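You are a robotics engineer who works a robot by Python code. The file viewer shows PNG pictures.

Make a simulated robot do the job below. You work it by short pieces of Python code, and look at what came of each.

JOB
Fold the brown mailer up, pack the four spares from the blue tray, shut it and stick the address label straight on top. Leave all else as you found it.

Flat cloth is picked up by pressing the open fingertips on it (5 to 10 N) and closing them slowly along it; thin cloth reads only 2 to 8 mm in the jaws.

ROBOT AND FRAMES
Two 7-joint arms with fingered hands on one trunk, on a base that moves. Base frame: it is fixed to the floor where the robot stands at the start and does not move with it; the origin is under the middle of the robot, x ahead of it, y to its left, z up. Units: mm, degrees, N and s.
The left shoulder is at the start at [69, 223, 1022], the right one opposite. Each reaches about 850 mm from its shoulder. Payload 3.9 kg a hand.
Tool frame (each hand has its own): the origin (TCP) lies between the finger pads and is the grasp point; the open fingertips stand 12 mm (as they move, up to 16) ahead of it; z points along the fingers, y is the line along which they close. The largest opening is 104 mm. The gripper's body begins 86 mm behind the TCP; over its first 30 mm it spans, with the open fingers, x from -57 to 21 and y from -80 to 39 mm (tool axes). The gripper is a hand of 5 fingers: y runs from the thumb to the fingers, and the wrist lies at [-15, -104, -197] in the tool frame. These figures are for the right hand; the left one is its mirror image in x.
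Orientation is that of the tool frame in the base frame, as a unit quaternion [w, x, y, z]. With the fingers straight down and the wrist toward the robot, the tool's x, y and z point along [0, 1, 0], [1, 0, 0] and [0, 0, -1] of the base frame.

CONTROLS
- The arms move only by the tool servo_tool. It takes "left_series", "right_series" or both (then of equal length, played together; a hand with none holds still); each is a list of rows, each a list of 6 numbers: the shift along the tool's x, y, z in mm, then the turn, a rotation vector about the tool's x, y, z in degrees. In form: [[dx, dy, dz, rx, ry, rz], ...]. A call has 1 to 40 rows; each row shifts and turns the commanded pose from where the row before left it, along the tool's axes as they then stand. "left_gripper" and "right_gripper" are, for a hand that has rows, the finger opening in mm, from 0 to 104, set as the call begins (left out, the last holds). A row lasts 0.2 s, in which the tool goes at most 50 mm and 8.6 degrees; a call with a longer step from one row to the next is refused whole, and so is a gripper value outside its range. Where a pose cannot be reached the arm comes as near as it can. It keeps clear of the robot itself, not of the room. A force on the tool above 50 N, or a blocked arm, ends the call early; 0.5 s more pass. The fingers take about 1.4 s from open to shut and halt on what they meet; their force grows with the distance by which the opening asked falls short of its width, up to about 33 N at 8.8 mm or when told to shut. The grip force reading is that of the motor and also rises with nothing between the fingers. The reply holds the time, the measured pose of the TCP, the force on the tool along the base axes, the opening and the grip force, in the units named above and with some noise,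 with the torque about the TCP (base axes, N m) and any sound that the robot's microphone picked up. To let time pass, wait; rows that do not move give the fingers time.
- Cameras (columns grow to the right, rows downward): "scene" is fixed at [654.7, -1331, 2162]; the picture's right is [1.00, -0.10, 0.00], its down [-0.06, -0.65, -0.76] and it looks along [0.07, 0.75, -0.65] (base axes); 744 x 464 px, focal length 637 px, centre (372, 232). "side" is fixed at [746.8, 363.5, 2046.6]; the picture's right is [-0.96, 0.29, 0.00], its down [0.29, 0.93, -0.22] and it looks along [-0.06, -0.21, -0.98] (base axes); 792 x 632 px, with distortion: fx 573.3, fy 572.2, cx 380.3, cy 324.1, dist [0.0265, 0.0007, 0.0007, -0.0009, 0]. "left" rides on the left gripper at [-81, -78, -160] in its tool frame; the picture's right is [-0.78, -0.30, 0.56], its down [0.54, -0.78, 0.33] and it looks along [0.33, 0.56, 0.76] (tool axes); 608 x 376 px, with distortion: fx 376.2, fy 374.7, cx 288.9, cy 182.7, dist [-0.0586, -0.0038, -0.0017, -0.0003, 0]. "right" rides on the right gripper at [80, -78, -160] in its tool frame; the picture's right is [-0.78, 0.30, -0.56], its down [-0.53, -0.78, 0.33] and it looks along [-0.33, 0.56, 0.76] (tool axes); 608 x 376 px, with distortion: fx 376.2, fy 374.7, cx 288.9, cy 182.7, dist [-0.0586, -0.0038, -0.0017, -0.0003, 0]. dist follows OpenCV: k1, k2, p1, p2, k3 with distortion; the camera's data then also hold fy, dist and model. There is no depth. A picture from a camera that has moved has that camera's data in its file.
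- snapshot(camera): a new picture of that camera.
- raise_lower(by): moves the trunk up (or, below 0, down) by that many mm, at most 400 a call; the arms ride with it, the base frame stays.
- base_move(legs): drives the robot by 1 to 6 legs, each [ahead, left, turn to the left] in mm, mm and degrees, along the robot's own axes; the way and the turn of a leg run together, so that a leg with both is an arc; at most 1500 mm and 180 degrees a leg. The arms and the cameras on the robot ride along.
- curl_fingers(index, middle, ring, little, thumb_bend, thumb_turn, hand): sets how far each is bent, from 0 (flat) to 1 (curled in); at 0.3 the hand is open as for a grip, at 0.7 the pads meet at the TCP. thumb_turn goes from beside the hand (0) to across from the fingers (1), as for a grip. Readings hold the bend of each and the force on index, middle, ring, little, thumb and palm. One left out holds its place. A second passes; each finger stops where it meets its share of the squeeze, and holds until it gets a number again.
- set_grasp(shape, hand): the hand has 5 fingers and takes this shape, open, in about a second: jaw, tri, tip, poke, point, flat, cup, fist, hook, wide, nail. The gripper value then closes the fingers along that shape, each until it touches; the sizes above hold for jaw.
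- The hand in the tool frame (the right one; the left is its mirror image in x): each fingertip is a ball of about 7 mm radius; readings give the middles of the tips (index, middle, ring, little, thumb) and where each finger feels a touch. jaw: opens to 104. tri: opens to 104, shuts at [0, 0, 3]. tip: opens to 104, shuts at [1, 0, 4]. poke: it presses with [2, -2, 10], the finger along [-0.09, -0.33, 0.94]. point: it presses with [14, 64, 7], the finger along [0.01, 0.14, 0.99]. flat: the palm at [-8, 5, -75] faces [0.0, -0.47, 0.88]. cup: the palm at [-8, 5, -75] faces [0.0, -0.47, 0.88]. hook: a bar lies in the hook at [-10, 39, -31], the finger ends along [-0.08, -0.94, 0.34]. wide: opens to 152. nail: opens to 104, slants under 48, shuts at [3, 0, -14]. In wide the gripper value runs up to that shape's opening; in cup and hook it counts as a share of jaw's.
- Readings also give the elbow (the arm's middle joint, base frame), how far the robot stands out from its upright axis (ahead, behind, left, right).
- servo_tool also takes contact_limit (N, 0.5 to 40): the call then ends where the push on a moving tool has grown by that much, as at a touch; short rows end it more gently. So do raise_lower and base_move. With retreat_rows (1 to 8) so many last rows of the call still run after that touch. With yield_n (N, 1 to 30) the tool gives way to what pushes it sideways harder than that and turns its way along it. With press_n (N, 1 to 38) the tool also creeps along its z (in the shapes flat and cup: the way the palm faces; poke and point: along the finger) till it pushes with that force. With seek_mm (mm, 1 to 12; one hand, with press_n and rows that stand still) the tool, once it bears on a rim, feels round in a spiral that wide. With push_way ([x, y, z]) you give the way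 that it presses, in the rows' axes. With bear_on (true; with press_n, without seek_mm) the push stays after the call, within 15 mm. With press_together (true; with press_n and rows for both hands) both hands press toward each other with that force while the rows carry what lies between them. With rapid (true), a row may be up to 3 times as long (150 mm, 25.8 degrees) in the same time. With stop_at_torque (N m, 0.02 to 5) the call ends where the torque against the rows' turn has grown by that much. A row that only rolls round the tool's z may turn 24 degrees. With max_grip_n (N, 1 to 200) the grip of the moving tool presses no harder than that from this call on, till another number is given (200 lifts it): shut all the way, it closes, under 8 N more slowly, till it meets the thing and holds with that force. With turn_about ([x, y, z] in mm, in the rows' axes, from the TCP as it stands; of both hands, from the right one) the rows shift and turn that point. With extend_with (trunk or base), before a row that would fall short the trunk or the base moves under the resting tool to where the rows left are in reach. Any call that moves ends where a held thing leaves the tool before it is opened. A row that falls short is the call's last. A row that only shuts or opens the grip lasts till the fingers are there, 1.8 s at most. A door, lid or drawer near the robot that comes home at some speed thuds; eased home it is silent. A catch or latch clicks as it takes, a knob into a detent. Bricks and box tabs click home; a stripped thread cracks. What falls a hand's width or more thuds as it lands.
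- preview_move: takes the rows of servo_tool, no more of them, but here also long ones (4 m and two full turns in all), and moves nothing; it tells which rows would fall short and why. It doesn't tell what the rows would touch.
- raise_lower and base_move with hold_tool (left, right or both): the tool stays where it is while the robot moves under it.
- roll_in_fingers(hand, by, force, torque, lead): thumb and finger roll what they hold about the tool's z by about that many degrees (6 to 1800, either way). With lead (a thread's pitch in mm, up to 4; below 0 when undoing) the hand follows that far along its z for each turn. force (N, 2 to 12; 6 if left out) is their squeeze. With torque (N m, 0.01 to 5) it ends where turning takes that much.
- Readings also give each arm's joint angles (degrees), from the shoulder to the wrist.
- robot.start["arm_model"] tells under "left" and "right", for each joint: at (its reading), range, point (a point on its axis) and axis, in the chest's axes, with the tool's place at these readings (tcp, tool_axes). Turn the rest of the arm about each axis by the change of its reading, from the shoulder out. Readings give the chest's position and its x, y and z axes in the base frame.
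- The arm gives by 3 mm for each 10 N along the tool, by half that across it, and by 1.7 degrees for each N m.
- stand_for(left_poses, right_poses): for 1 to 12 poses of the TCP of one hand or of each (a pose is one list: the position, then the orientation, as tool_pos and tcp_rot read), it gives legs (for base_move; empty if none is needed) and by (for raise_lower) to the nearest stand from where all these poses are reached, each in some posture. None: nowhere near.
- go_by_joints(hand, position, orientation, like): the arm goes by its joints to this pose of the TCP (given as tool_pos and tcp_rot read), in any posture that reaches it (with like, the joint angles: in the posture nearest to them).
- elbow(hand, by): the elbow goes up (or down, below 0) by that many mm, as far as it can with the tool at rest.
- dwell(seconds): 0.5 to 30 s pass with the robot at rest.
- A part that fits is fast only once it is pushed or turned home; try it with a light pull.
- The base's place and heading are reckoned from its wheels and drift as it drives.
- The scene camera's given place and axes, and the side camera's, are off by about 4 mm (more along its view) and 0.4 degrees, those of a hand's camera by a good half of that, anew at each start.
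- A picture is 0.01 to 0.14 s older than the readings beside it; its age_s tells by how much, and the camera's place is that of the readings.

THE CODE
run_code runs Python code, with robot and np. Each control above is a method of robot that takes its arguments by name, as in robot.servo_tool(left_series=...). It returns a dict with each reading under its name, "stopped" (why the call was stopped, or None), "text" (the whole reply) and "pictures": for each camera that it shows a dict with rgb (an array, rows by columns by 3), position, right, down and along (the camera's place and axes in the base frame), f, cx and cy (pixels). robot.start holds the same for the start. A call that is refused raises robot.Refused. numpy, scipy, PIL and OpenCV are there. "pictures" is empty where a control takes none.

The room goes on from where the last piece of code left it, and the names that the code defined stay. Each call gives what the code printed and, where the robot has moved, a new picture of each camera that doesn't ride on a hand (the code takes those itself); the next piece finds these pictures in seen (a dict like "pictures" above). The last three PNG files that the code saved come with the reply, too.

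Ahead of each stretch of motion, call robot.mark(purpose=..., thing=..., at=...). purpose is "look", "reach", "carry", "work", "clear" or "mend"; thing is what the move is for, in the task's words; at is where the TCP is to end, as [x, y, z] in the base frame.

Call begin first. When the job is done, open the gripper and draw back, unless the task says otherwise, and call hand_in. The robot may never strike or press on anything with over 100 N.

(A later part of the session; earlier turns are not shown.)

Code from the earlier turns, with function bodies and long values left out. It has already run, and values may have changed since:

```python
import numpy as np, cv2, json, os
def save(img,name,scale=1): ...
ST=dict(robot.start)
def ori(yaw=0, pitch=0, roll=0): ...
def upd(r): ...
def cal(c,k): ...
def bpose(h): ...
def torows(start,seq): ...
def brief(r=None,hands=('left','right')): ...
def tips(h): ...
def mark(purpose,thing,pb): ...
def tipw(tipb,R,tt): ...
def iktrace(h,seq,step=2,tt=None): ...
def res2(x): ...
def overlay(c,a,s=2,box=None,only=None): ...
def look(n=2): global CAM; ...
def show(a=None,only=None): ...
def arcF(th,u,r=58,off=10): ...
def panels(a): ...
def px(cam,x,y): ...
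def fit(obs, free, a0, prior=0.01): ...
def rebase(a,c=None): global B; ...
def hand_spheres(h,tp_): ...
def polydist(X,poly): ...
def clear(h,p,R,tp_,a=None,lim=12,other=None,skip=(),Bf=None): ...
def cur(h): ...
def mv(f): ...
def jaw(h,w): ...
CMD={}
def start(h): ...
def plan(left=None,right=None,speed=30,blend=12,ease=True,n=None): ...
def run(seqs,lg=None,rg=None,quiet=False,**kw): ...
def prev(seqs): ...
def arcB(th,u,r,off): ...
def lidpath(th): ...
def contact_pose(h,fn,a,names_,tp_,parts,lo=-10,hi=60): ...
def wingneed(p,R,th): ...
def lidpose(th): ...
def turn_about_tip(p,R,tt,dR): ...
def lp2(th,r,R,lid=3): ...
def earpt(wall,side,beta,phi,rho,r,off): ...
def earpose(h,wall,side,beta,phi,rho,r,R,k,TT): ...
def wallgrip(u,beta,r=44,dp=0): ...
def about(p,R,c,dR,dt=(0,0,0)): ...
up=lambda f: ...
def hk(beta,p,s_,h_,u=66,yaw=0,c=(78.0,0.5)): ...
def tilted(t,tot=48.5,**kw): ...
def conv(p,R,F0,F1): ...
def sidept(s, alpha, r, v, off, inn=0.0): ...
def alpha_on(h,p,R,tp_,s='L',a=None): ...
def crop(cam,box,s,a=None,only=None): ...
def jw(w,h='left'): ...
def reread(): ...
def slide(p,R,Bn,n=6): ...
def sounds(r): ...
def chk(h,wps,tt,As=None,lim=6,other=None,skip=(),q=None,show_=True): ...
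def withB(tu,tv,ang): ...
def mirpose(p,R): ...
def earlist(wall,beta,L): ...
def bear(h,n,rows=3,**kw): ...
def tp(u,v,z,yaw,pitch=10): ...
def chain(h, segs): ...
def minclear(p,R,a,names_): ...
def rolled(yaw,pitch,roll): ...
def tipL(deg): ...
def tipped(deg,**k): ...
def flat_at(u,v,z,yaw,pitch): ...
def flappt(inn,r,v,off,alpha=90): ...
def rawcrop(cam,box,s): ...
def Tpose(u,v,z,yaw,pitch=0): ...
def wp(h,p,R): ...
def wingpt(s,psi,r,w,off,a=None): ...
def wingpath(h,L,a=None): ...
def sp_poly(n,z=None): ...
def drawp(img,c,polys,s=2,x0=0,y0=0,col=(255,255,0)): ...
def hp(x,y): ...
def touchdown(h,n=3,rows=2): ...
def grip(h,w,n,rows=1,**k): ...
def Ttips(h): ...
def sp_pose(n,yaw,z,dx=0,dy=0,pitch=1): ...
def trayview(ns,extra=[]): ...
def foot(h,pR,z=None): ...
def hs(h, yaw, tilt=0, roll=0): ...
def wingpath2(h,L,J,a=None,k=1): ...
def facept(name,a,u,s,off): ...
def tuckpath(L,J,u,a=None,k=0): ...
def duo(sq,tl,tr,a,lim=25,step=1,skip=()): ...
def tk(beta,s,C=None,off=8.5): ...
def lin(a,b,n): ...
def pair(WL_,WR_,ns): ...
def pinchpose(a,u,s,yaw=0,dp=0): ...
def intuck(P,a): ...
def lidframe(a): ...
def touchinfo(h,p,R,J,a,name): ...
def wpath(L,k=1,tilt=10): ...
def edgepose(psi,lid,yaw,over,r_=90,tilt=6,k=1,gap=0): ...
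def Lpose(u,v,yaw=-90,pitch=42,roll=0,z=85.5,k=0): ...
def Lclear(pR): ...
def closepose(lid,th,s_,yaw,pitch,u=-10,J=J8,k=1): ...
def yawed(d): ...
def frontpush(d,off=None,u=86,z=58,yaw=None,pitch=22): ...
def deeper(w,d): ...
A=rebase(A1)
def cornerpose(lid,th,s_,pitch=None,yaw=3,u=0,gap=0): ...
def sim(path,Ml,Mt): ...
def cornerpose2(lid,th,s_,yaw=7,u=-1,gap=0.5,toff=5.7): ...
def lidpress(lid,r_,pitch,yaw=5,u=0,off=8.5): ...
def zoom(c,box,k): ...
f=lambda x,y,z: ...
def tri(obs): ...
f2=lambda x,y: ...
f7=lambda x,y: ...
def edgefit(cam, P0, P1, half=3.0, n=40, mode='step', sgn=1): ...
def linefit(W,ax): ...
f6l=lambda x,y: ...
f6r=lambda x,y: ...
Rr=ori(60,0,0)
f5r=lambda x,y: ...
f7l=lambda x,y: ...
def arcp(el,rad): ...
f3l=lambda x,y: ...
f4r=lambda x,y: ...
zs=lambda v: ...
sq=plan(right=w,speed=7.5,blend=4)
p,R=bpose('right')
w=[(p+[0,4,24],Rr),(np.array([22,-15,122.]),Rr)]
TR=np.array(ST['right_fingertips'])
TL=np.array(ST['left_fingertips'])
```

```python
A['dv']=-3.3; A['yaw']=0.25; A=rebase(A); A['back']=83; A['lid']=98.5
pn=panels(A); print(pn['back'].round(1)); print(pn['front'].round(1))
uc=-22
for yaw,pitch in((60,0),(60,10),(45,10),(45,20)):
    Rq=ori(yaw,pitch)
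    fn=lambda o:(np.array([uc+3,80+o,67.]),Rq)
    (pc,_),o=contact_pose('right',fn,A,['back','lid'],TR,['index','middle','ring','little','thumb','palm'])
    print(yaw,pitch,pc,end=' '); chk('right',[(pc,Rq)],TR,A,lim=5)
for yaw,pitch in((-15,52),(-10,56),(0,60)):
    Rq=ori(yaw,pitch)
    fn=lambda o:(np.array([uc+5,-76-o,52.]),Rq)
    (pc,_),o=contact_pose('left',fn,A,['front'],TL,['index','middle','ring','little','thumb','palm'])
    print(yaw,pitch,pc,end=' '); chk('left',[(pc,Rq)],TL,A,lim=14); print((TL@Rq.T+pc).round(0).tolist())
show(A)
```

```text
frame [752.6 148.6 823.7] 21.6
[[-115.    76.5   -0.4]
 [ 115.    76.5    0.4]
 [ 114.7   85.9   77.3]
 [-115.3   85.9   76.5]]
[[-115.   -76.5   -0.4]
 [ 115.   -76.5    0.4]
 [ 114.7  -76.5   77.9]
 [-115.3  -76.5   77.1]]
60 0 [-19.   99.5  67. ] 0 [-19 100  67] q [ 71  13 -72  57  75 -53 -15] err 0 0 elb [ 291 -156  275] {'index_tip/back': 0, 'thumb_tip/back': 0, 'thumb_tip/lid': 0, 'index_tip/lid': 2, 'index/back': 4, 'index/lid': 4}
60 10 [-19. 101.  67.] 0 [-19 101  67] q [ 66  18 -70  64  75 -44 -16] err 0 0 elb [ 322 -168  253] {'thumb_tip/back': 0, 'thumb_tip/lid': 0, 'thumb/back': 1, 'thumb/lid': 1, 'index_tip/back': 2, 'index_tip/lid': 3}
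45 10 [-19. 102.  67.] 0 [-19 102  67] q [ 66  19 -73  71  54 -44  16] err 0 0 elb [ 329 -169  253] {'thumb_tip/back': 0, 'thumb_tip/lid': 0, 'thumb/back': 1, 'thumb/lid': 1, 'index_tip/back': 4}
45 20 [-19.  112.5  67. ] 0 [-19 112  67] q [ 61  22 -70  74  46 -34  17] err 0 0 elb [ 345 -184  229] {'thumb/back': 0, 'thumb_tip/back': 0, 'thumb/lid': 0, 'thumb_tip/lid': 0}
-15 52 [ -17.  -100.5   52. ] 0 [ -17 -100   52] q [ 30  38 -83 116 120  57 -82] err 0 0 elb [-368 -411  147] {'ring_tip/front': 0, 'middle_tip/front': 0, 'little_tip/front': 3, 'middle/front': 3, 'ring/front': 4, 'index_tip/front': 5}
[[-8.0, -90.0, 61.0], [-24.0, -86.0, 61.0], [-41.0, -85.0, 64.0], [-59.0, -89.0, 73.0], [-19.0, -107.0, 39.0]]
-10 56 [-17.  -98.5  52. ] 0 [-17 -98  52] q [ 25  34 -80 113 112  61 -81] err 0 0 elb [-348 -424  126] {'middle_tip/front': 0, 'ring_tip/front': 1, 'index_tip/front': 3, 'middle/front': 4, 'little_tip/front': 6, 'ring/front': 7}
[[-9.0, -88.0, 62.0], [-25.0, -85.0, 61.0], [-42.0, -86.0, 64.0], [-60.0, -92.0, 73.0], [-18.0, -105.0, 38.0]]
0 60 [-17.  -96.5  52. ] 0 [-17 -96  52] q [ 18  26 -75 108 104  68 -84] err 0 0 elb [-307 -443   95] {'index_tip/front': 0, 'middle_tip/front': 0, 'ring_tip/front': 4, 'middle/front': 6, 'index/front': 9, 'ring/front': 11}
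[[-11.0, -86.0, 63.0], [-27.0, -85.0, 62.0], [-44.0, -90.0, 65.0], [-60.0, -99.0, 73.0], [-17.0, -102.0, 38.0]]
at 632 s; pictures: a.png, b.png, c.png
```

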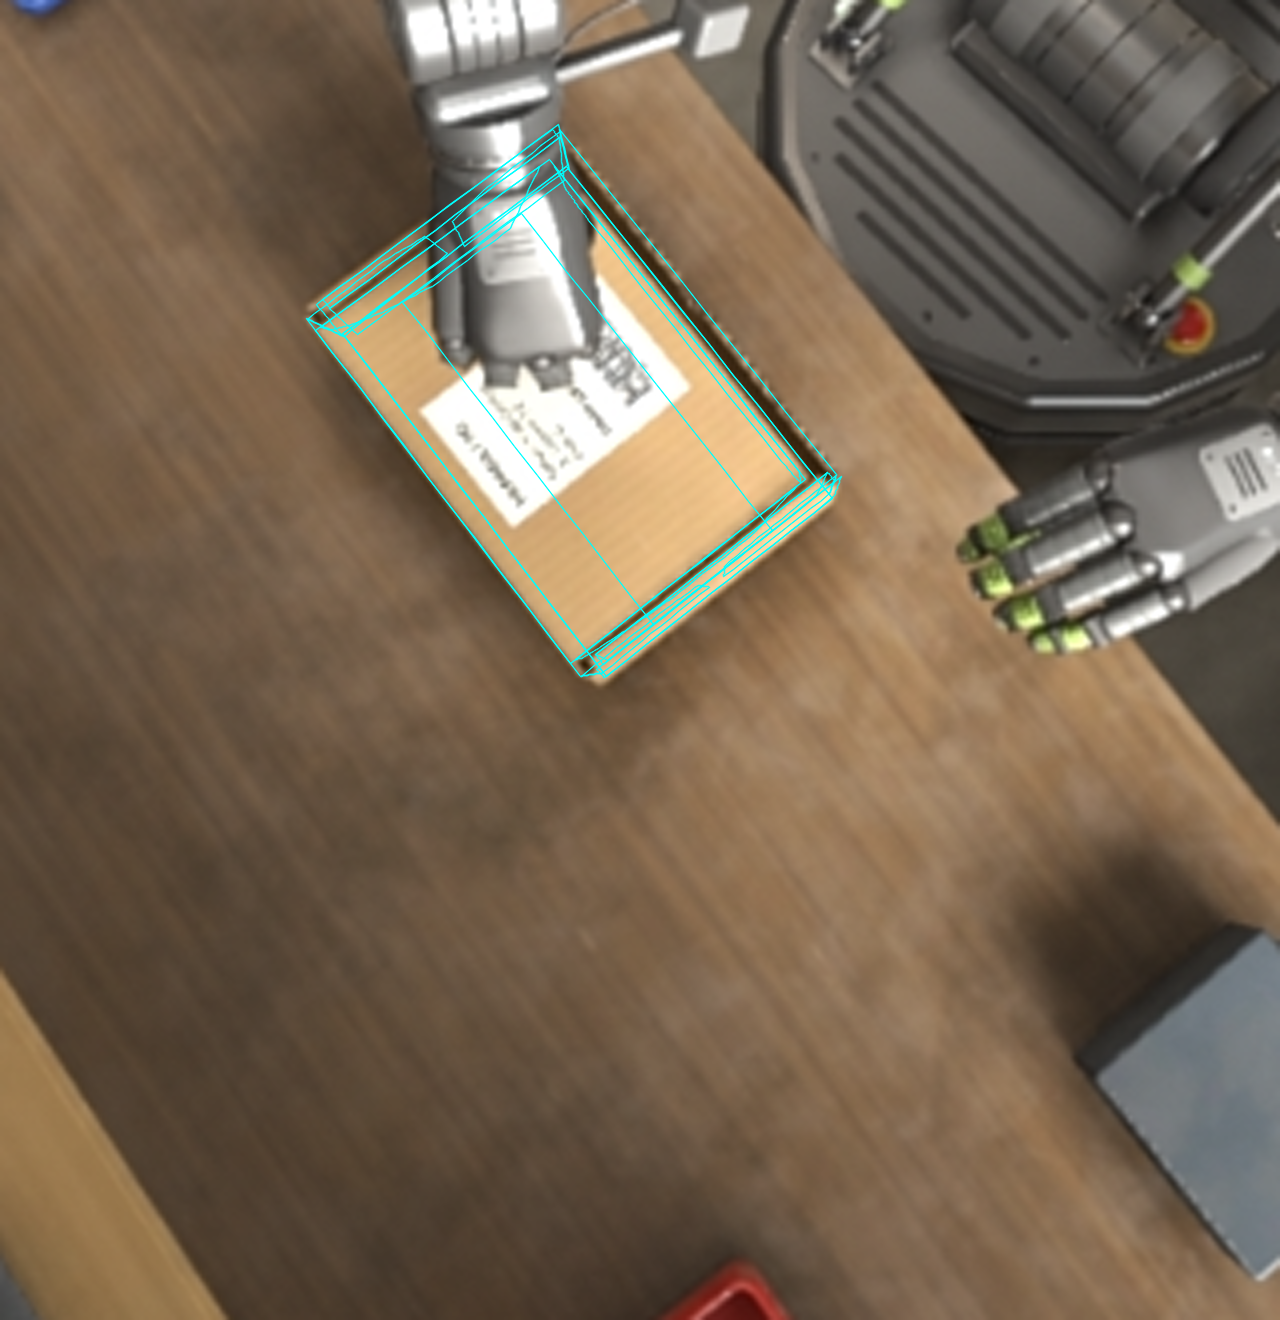

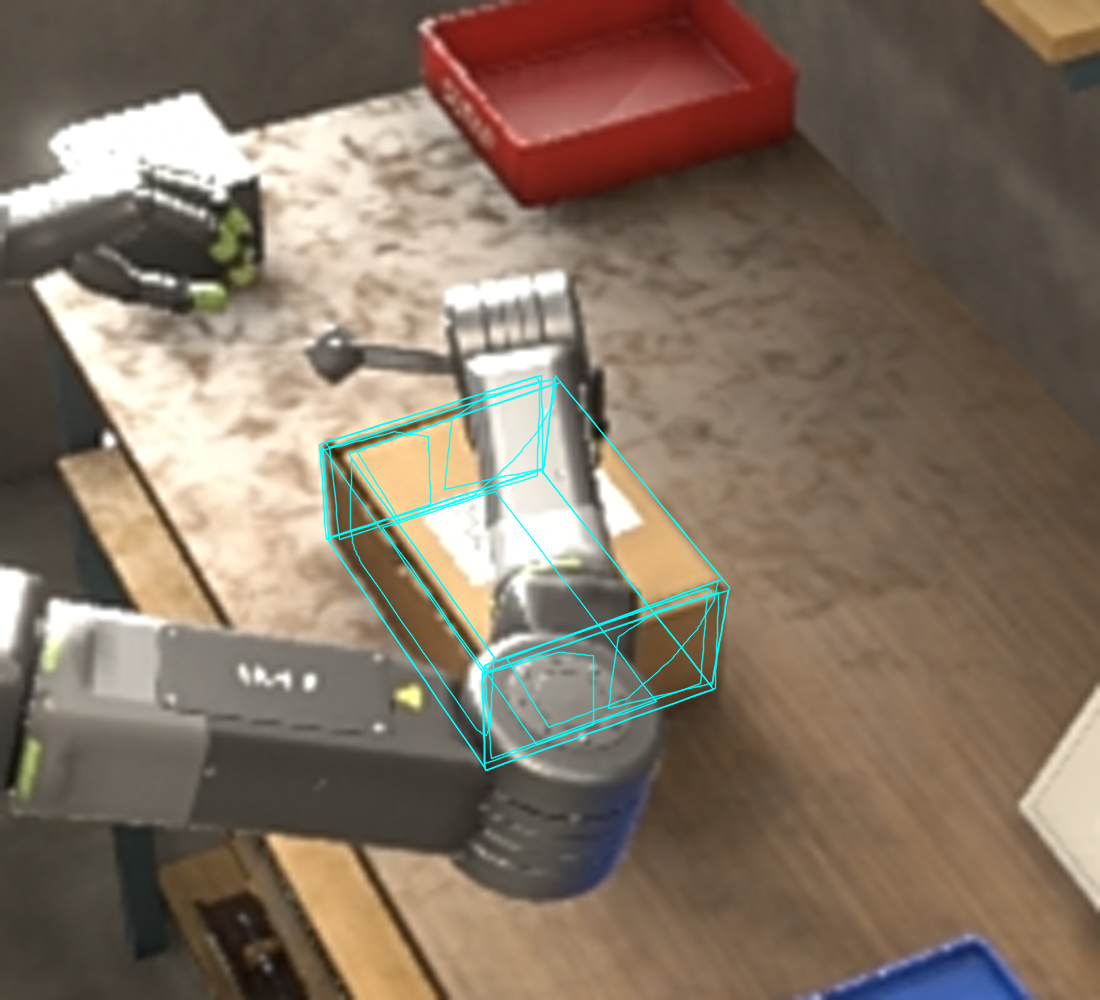

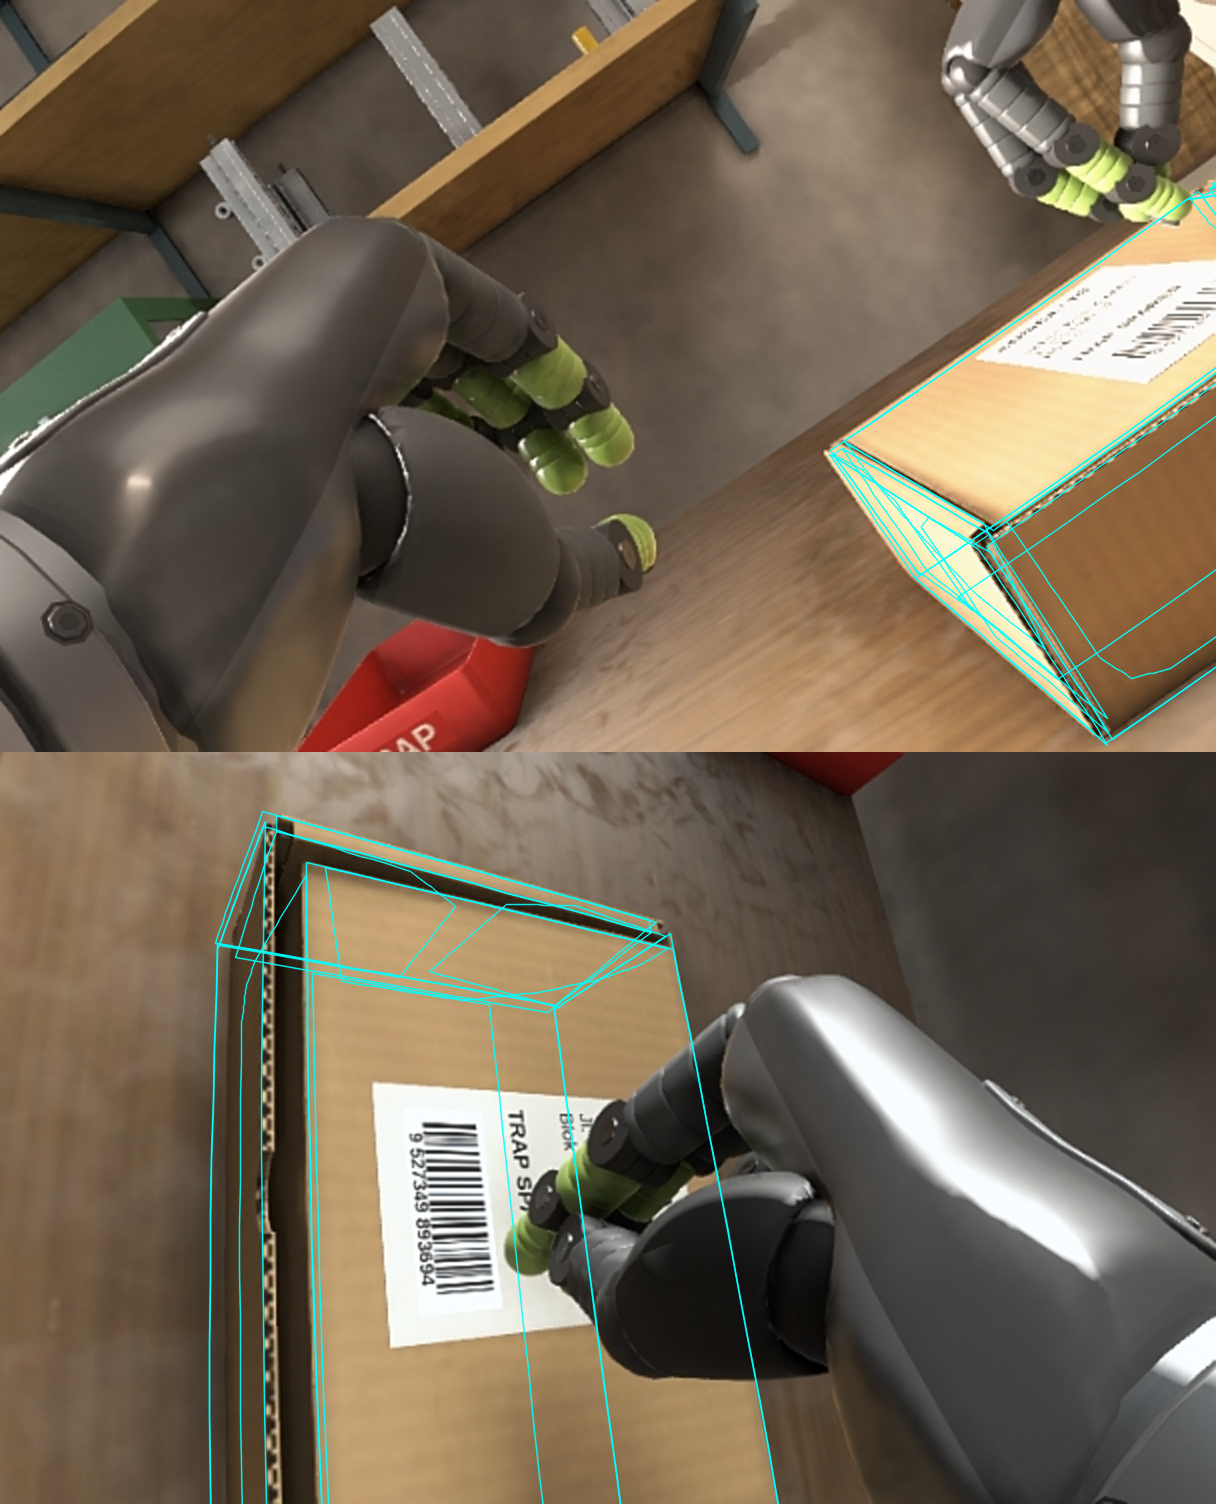

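```python
CMD.pop('right',None); CMD.pop('left',None)
RLq=ori(-10,56); RRq=ori(60,0)
wl=[(np.array([-90,-122,100.]),ori(-13,54)),(np.array([-6,-106,51.]),RLq)]
wr=[(np.array([-6,112,110.]),RRq),(np.array([-8,111,69.]),RRq)]
sq=plan(left=wl,right=wr,speed=22,blend=14); print(len(sq['left']))
chk('left',sq['left'][1::3]+[sq['left'][-1]],TL,A,lim=14)
chk('right',sq['right'][1::3]+[sq['right'][-1]],TR,A,lim=12)
ok=prev(sq)
if ok:
    mark('mend','brown mailer',wr[-1][0])
    r=run(sq)
    print(tips('left').round(0)); print(tips('right').round(0))
    look(1); show(A,['back','front','lid'])
```

```text
13
0 [-179 -104  150] q [ 46  72 -86 131 124  46 -63] err 0 0 elb [-481 -474  299] {}
1 [-127 -114  121] q [ 32  61 -79 131 122  52 -74] err 0 0 elb [-454 -461  234] {}
2 [ -76 -119   92] q [ 21  48 -72 126 117  54 -83] err 0 0 elb [-407 -464  166] {}
3 [ -25 -110   62] q [ 13  34 -67 117 110  51 -87] err 0 0 elb [-343 -474  109] {'middle_tip/front': 10, 'ring_tip/front': 11, 'index_tip/front': 14}
4 [  -6 -106   51] q [  9  28 -62 113 106  48 -88] err 0 0 elb [-311 -489   89] {'middle_tip/front': 7, 'ring_tip/front': 8, 'middle/front': 10, 'index_tip/front': 10, 'ring/front': 13, 'little_tip/front': 14}
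0 [ 20   3 113] q [ 72  30 -76  93  69 -59   8] err 0 0 elb [ 387 -171  290] {}
1 [ 10  47 112] q [ 72  24 -73  80  72 -59  -1] err 0 0 elb [ 356 -162  288] {}
2 [ -1  91 110] q [ 73  18 -71  65  75 -58 -11] err 0 0 elb [ 318 -154  290] {}
3 [ -7 111  85] q [ 72  13 -69  55  76 -56 -18] err 0 0 elb [ 293 -154  281] {'index_tip/back': 11, 'index_tip/lid': 11}
4 [ -8 111  69] q [ 70  12 -69  54  75 -55 -19] err 0 0 elb [ 289 -157  272] {'index_tip/back': 11, 'thumb_tip/back': 11, 'thumb_tip/lid': 11, 'thumb/back': 12, 'thumb/lid': 12}
every row is in reach
left off aim by [-1.  -3.6  0.4]
  # left joints allow a turn about the tool's z of: [120.0, -140.0]
  # right joints allow a turn about the tool's z of: [110.0, -30.0]
  # stops so far: 1, the hardest at 52 N
left p [  -7.  -109.6   51.4] F [0.2 0.5 0.1] w 12.3 ff [0.1, 0.1, 0.1, 0.0, 0.0, 0.0] q [  42.   33. -102.  114.  119.   77.  -76.]
right p [ -7.7 110.7  68.6] F [0.1 0.7 0. ] w 0.1 ff [0.1, 0.0, 0.0, 0.0, 0.0, 0.0] q [ 73.  14. -75.  55.  80. -52. -18.]
[[   1.  -99.   61.]
 [ -15.  -96.   61.]
 [ -32.  -97.   64.]
 [ -50. -103.   72.]
 [  -8. -116.   38.]]
[[-11. 105.  66.]
 [ -5. 120.  65.]
 [  3. 138.  68.]
 [  9. 151.  81.]
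 [-14. 113.  71.]]
at 636 s; pictures: scene, side, a.png, b.png, c.png
```

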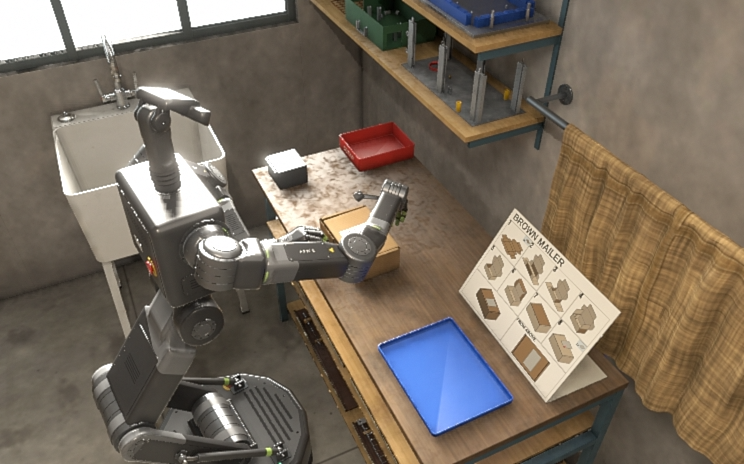

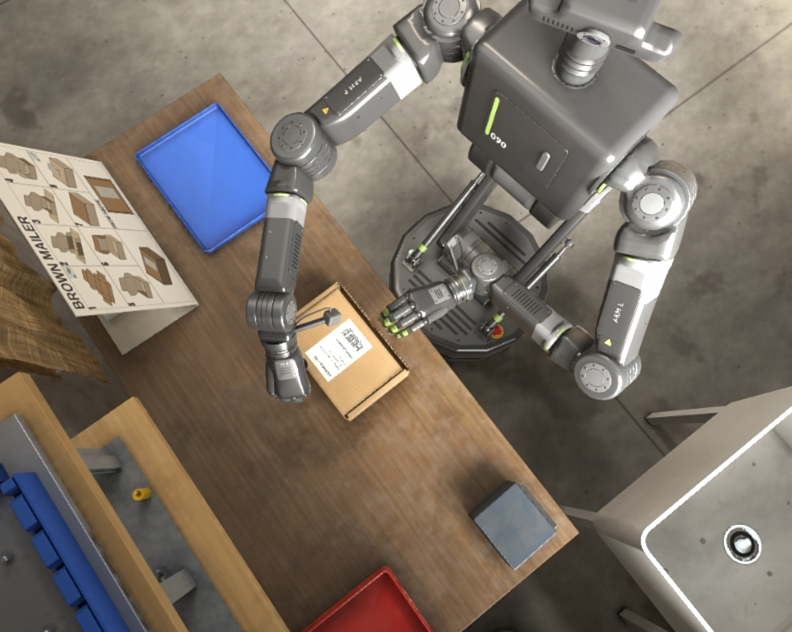

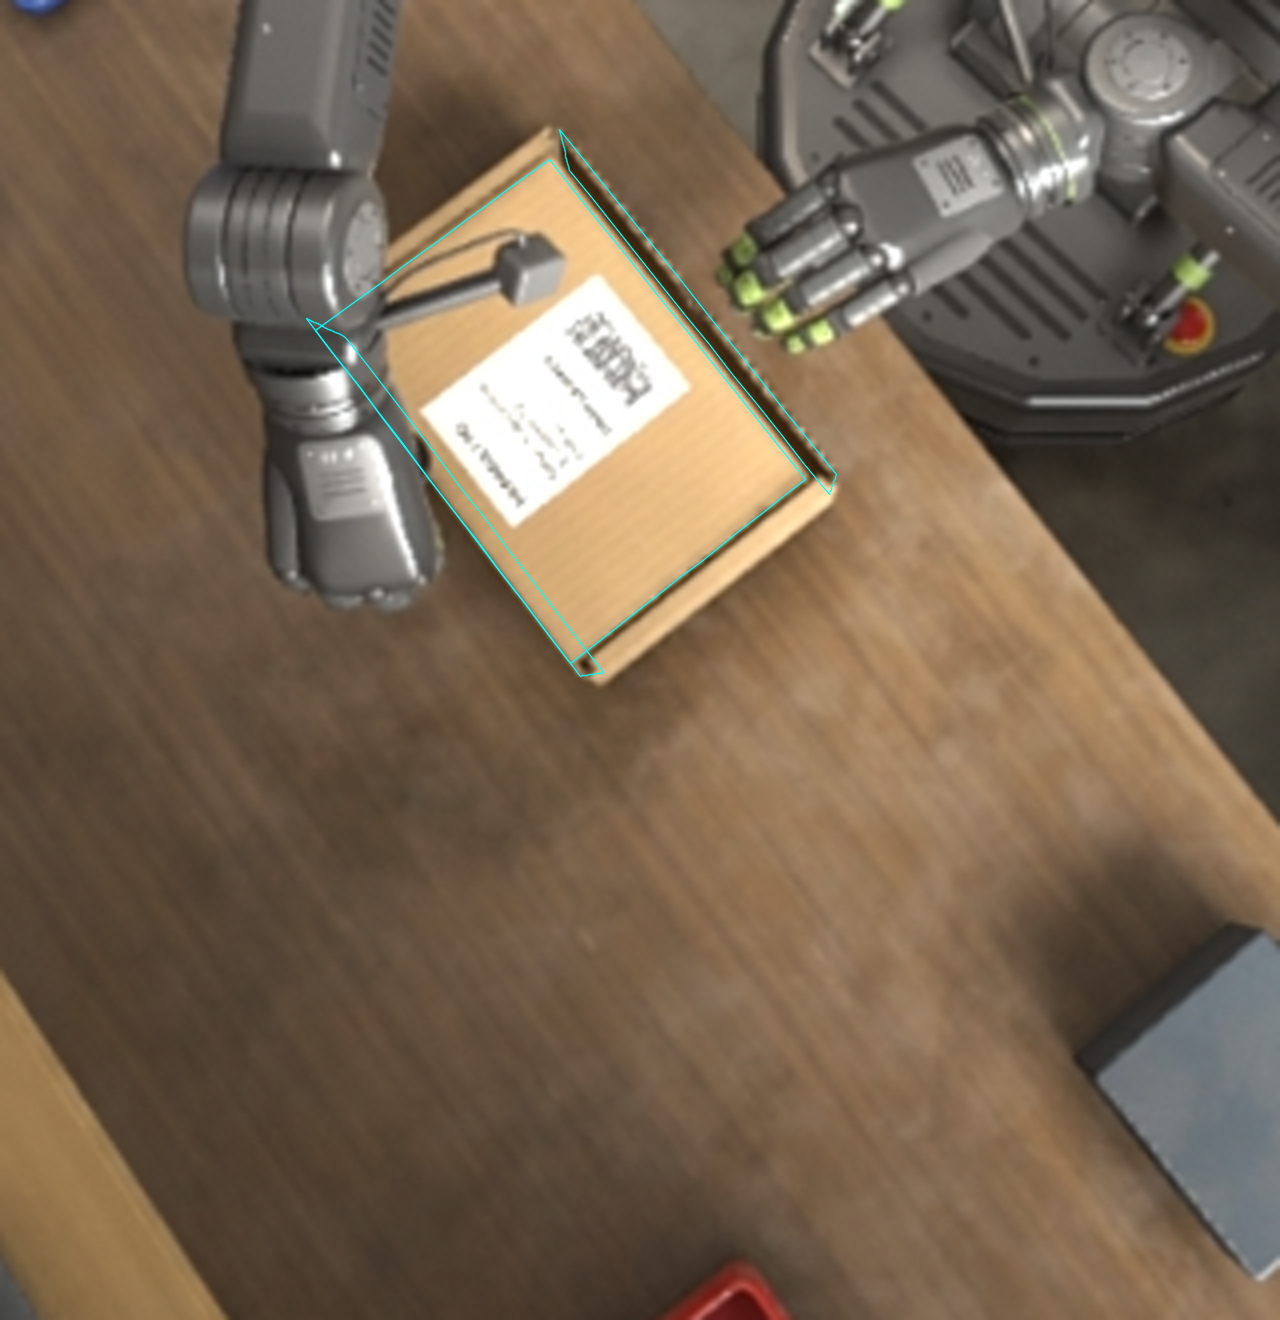

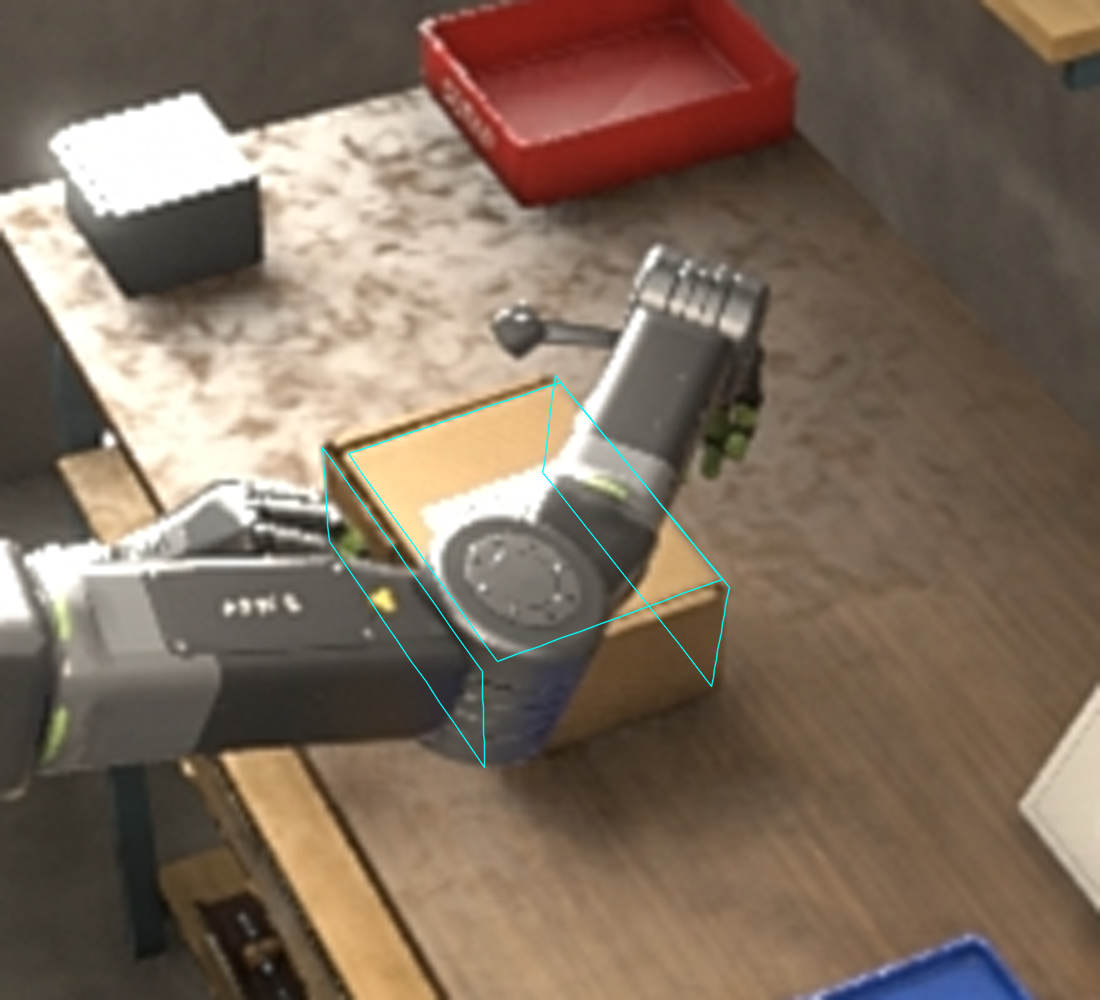

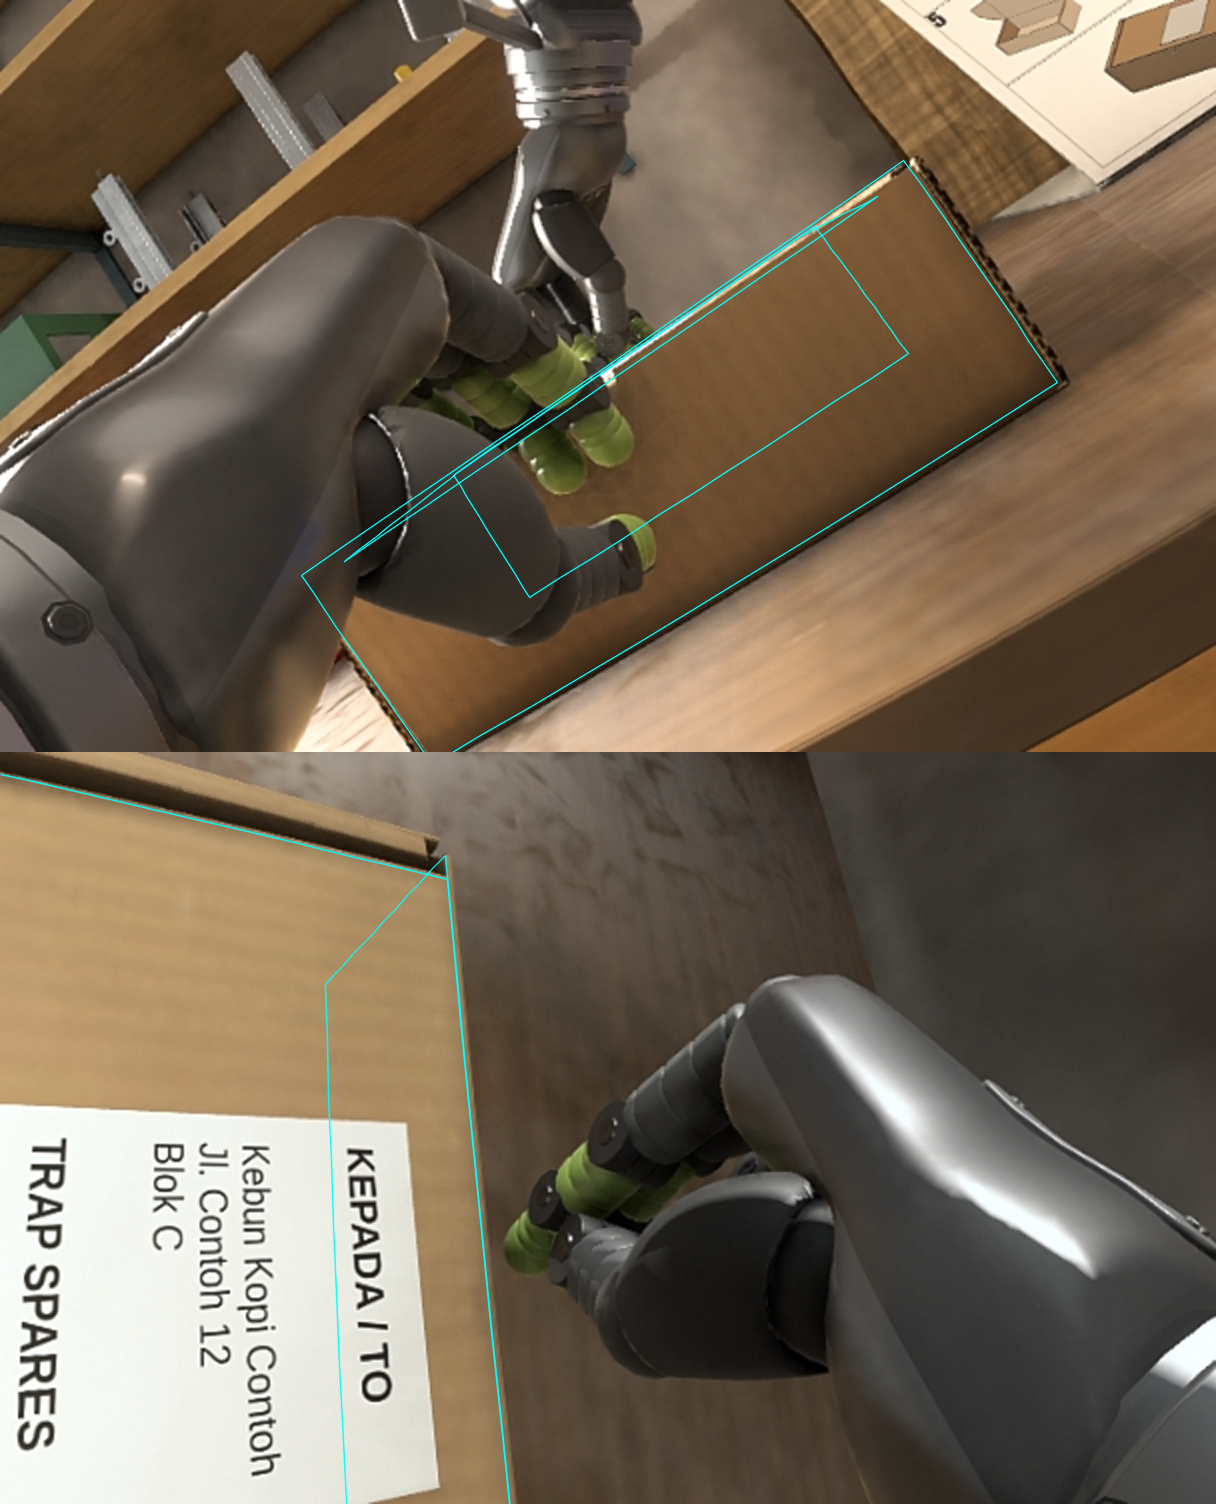

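```python
CMD.pop('right',None); CMD.pop('left',None)
pl,Rl=bpose('left'); pr_,Rr_=bpose('right')
mark('mend','brown mailer',np.array([-10,90,68.]))
r=run(plan(left=[(np.array([-7,-98.,51.4]),Rl)],right=[(np.array([-10,99.,68.]),Rr_)],speed=4),quiet=True)
brief(r)
p,R=bpose('right')
r=upd(robot.servo_tool(right_series=[[0]*6]*10,press_n=7,push_way=list(R.T@np.array([0,-1.,0])))); CMD.pop('right',None); brief(r)
look(2)
print('left',linefit(edgefit('side',np.array([-124,-62,78.]),np.array([-124,70,78.])),1))
print('back',linefit(edgefit('side',np.array([-105,80,78.]),np.array([-40,80,78.])),0))
print('frontgap',linefit(edgefit('side',np.array([-100,-73,76.]),np.array([100,-73,76.]),mode='min'),0))
save(overlay(CAM['side'],None,7,(255,265,435,435),None),'a.png')
save(np.vstack([overlay(CAM[k],None,2,None,None) for k in('left','right')]),'c.png')
```

```text
# left joints allow a turn about the tool's z of: [120.0, -140.0]
  # right joints allow a turn about the tool's z of: [120.0, -30.0]
  # stops so far: 1, the hardest at 52 N
left p [ -6.8 -96.9  51.1] F [ 0.5 -0.4 -0.4] w 12.3 ff [0.0, 0.0, 0.0, 0.0, 0.1, 0.0] q [  43.   32. -102.  113.  120.   76.  -75.]
right p [-9.  99.5 67.9] F [-0.   1.6  0.4] w 0.1 ff [0.0, 0.0, 0.1, 0.0, 0.0, 0.1] q [ 72.  15. -76.  59.  79. -52. -14.]
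  # left_mean force: [-2.05, -1.06, 0.83]
  # left_touch: [-, [12.9, 29.8, 1.2], -, -, -]
  # right_mean force: [2.65, 0.96, -0.07]
  # right joints allow a turn about the tool's z of: [120.0, -40.0]
  # stops so far: 1, the hardest at 52 N
left p [ -6.9 -96.7  53. ] F [-0.6 -2.1  0.3] w 12.2 ff [0.0, 2.2, 0.0, 0.1, 0.0, 0.0] q [  43.   32. -102.  113.  120.   77.  -75.]
right p [-8.5 92.8 67.8] F [-0.4  1.  -0.5] w 0.1 ff [0.0, 0.0, 0.0, 0.0, 0.0, 0.0] q [ 72.  17. -76.  62.  77. -52. -12.]
left ang -0.64 off -125.0 sd 0.10
back ang -0.84 off 77.8 sd 0.12
frontgap ang -0.66 off -74.8 sd 0.21
at 640 s; pictures: scene, side, a.png, c.png
```

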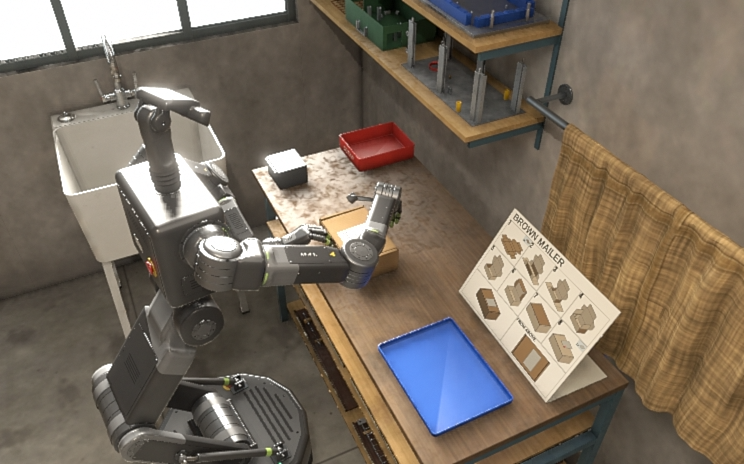

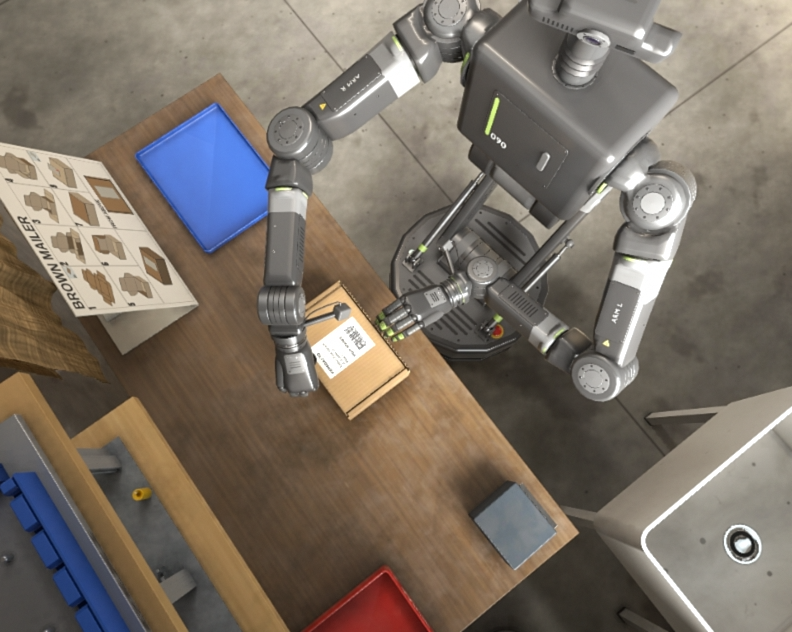

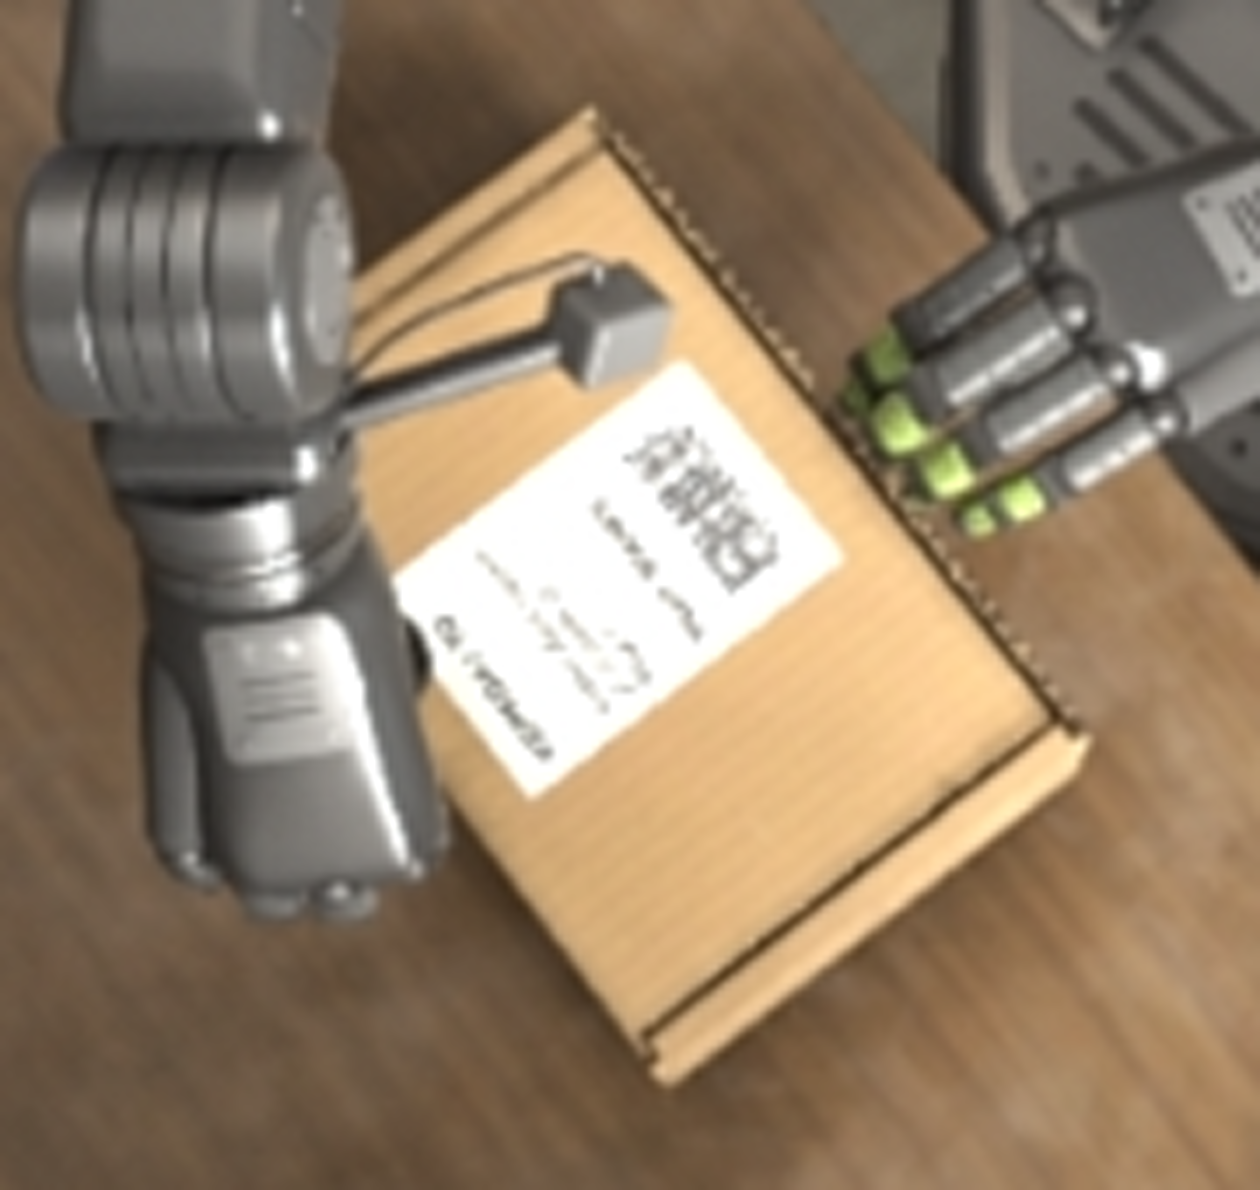

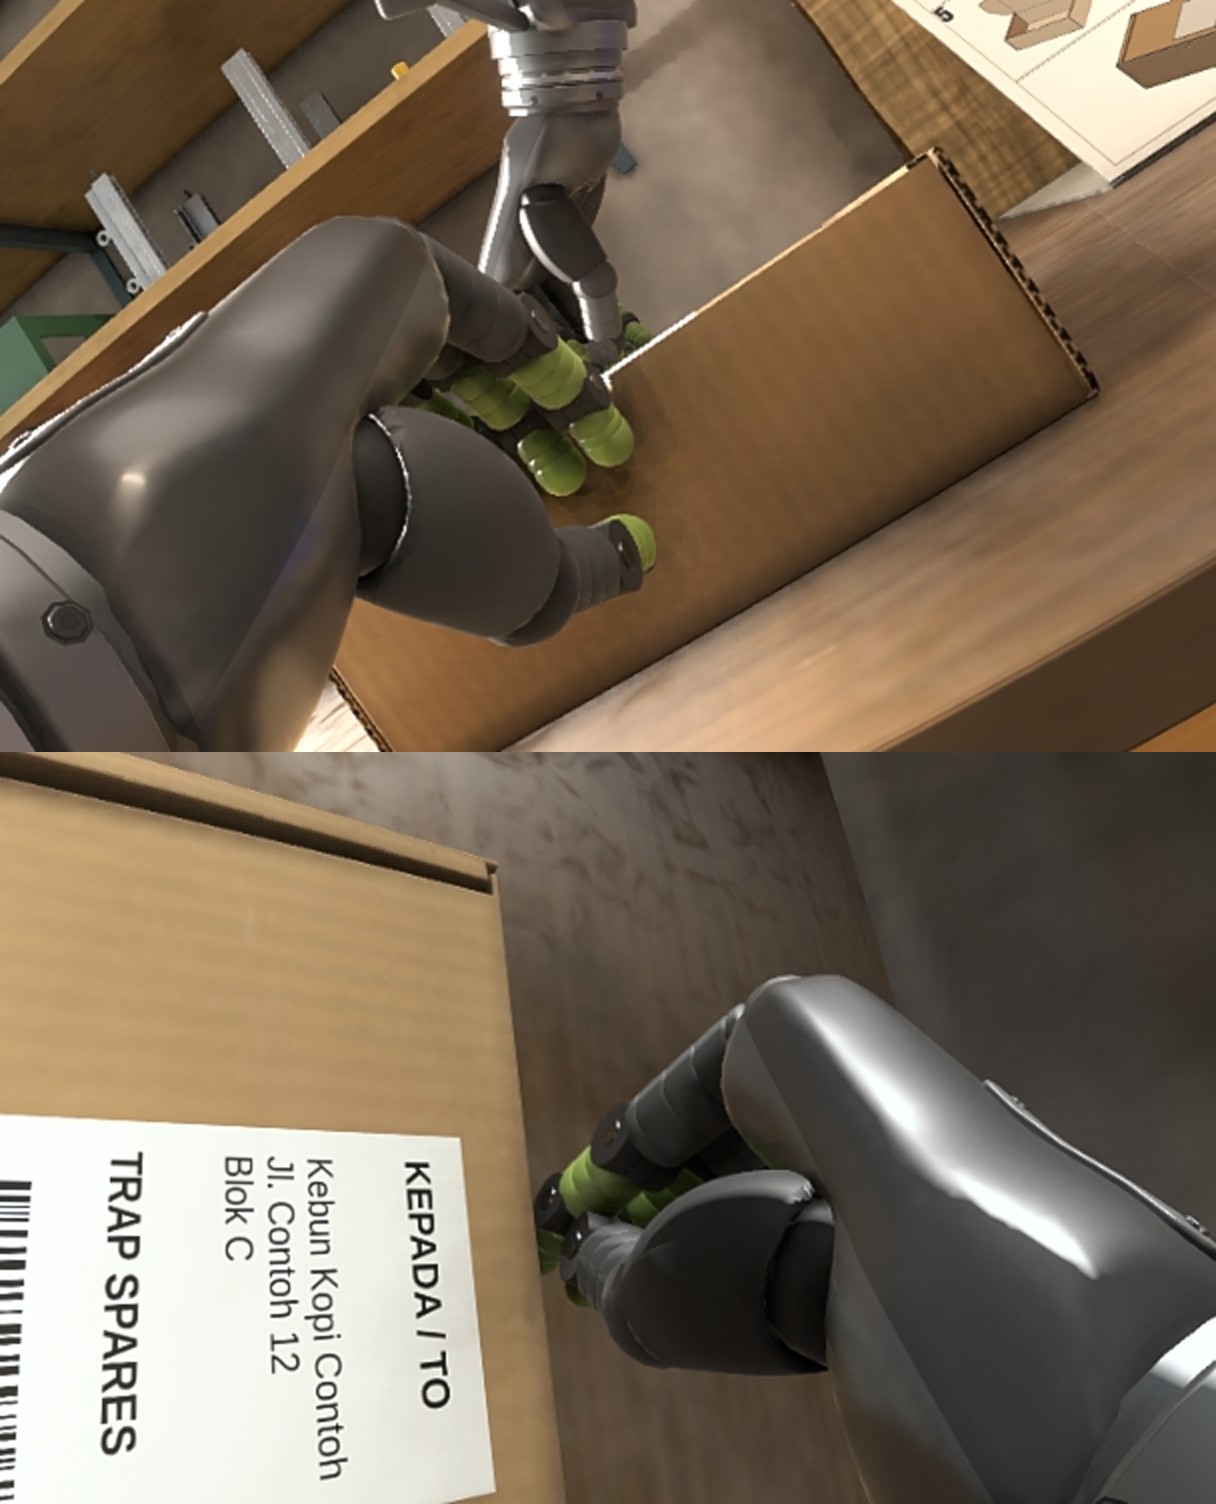

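```python
CMD.pop('right',None); CMD.pop('left',None)
pl,Rl=bpose('left'); pr_,Rr_=bpose('right')
wl=[(pl+[-3,-18,6],Rl),(np.array([-70,-125,115.]),ori(-12,55))]
wr=[(pr_+[0,16,3],Rr_),(np.array([2,106,112.]),Rr_),(np.array([45,80,150.]),ori(58,6))]
sq=plan(left=wl,right=wr,speed=18,blend=7); print(len(sq['left']))
chk('right',sq['right'],TR,A,lim=8)
mark('clear','brown mailer',wr[-1][0])
r=run(sq)
look(3)
print('left',linefit(edgefit('side',np.array([-124,-62,78.]),np.array([-124,70,78.])),1))
print('back',linefit(edgefit('side',np.array([-105,79,78.]),np.array([0,79,78.])),0))
print('frontgap',linefit(edgefit('side',np.array([-100,-74,76.]),np.array([100,-74,76.]),mode='min'),0))
save(overlay(CAM['side'],None,7,(255,265,435,435),None),'a.png')
save(np.vstack([overlay(CAM[k],None,2,None,None) for k in('left','right')]),'c.png')
```

```text
9
0 [-8 98 69] q [ 71  15 -72  59  76 -54 -14] err 0 0 elb [ 304 -155  275] {'index_tip/back': -1, 'thumb_tip/back': 0, 'index_tip/lid': 0, 'thumb_tip/lid': 0, 'index/back': 4, 'index/lid': 4}
1 [ -7 107  75] q [ 71  13 -70  56  75 -55 -17] err 0 0 elb [ 297 -154  275] {'index_tip/back': 6, 'index_tip/lid': 7}
2 [ -4 108  89] q [ 72  14 -69  58  75 -57 -16] err 0 0 elb [ 301 -153  281] {}
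3 [  1 106 106] q [ 73  15 -69  60  76 -58 -15] err 0 0 elb [ 308 -152  287] {}
4 [  9 102 118] q [ 73  18 -68  64  75 -59 -13] err 0 0 elb [ 324 -153  289] {}
5 [ 21  95 129] q [ 72  22 -68  70  75 -59 -10] err 0 0 elb [ 345 -157  288] {}
6 [ 32  88 139] q [ 72  25 -67  75  74 -58  -8] err 0 0 elb [ 364 -163  287] {}
7 [ 41  82 146] q [ 71  28 -66  79  74 -58  -7] err 0 0 elb [ 378 -167  287] {}
8 [ 45  80 150] q [ 71  29 -66  80  74 -58  -6] err 0 0 elb [ 385 -169  287] {}
left off aim by [ 0.7 -3.2 -1. ]
right off aim by [-1.2 -2.1  1.3]
  # left joints allow a turn about the tool's z of: [110.0, -130.0]
  # right joints allow a turn about the tool's z of: [160.0, -70.0]
  # stops so far: 1, the hardest at 52 N
left p [ -69.3 -128.2  114. ] F [ 0.7 -0.4  0. ] w 12.3 ff [0.0, 0.1, 0.0, 0.0, 0.0, 0.0] q [  48.   48. -102.  130.  122.   74.  -77.]
right p [ 43.8  77.9 151.3] F [0.3 0.5 0.2] w 0.1 ff [0.0, 0.0, 0.1, 0.0, 0.0, 0.0] q [ 75.  31. -72.  81.  78. -54.  -5.]
left ang -0.73 off -124.9 sd 0.10
back ang -0.74 off 78.4 sd 0.09
frontgap ang -0.74 off -74.5 sd 0.22
at 644 s; pictures: scene, side, a.png, c.png
```

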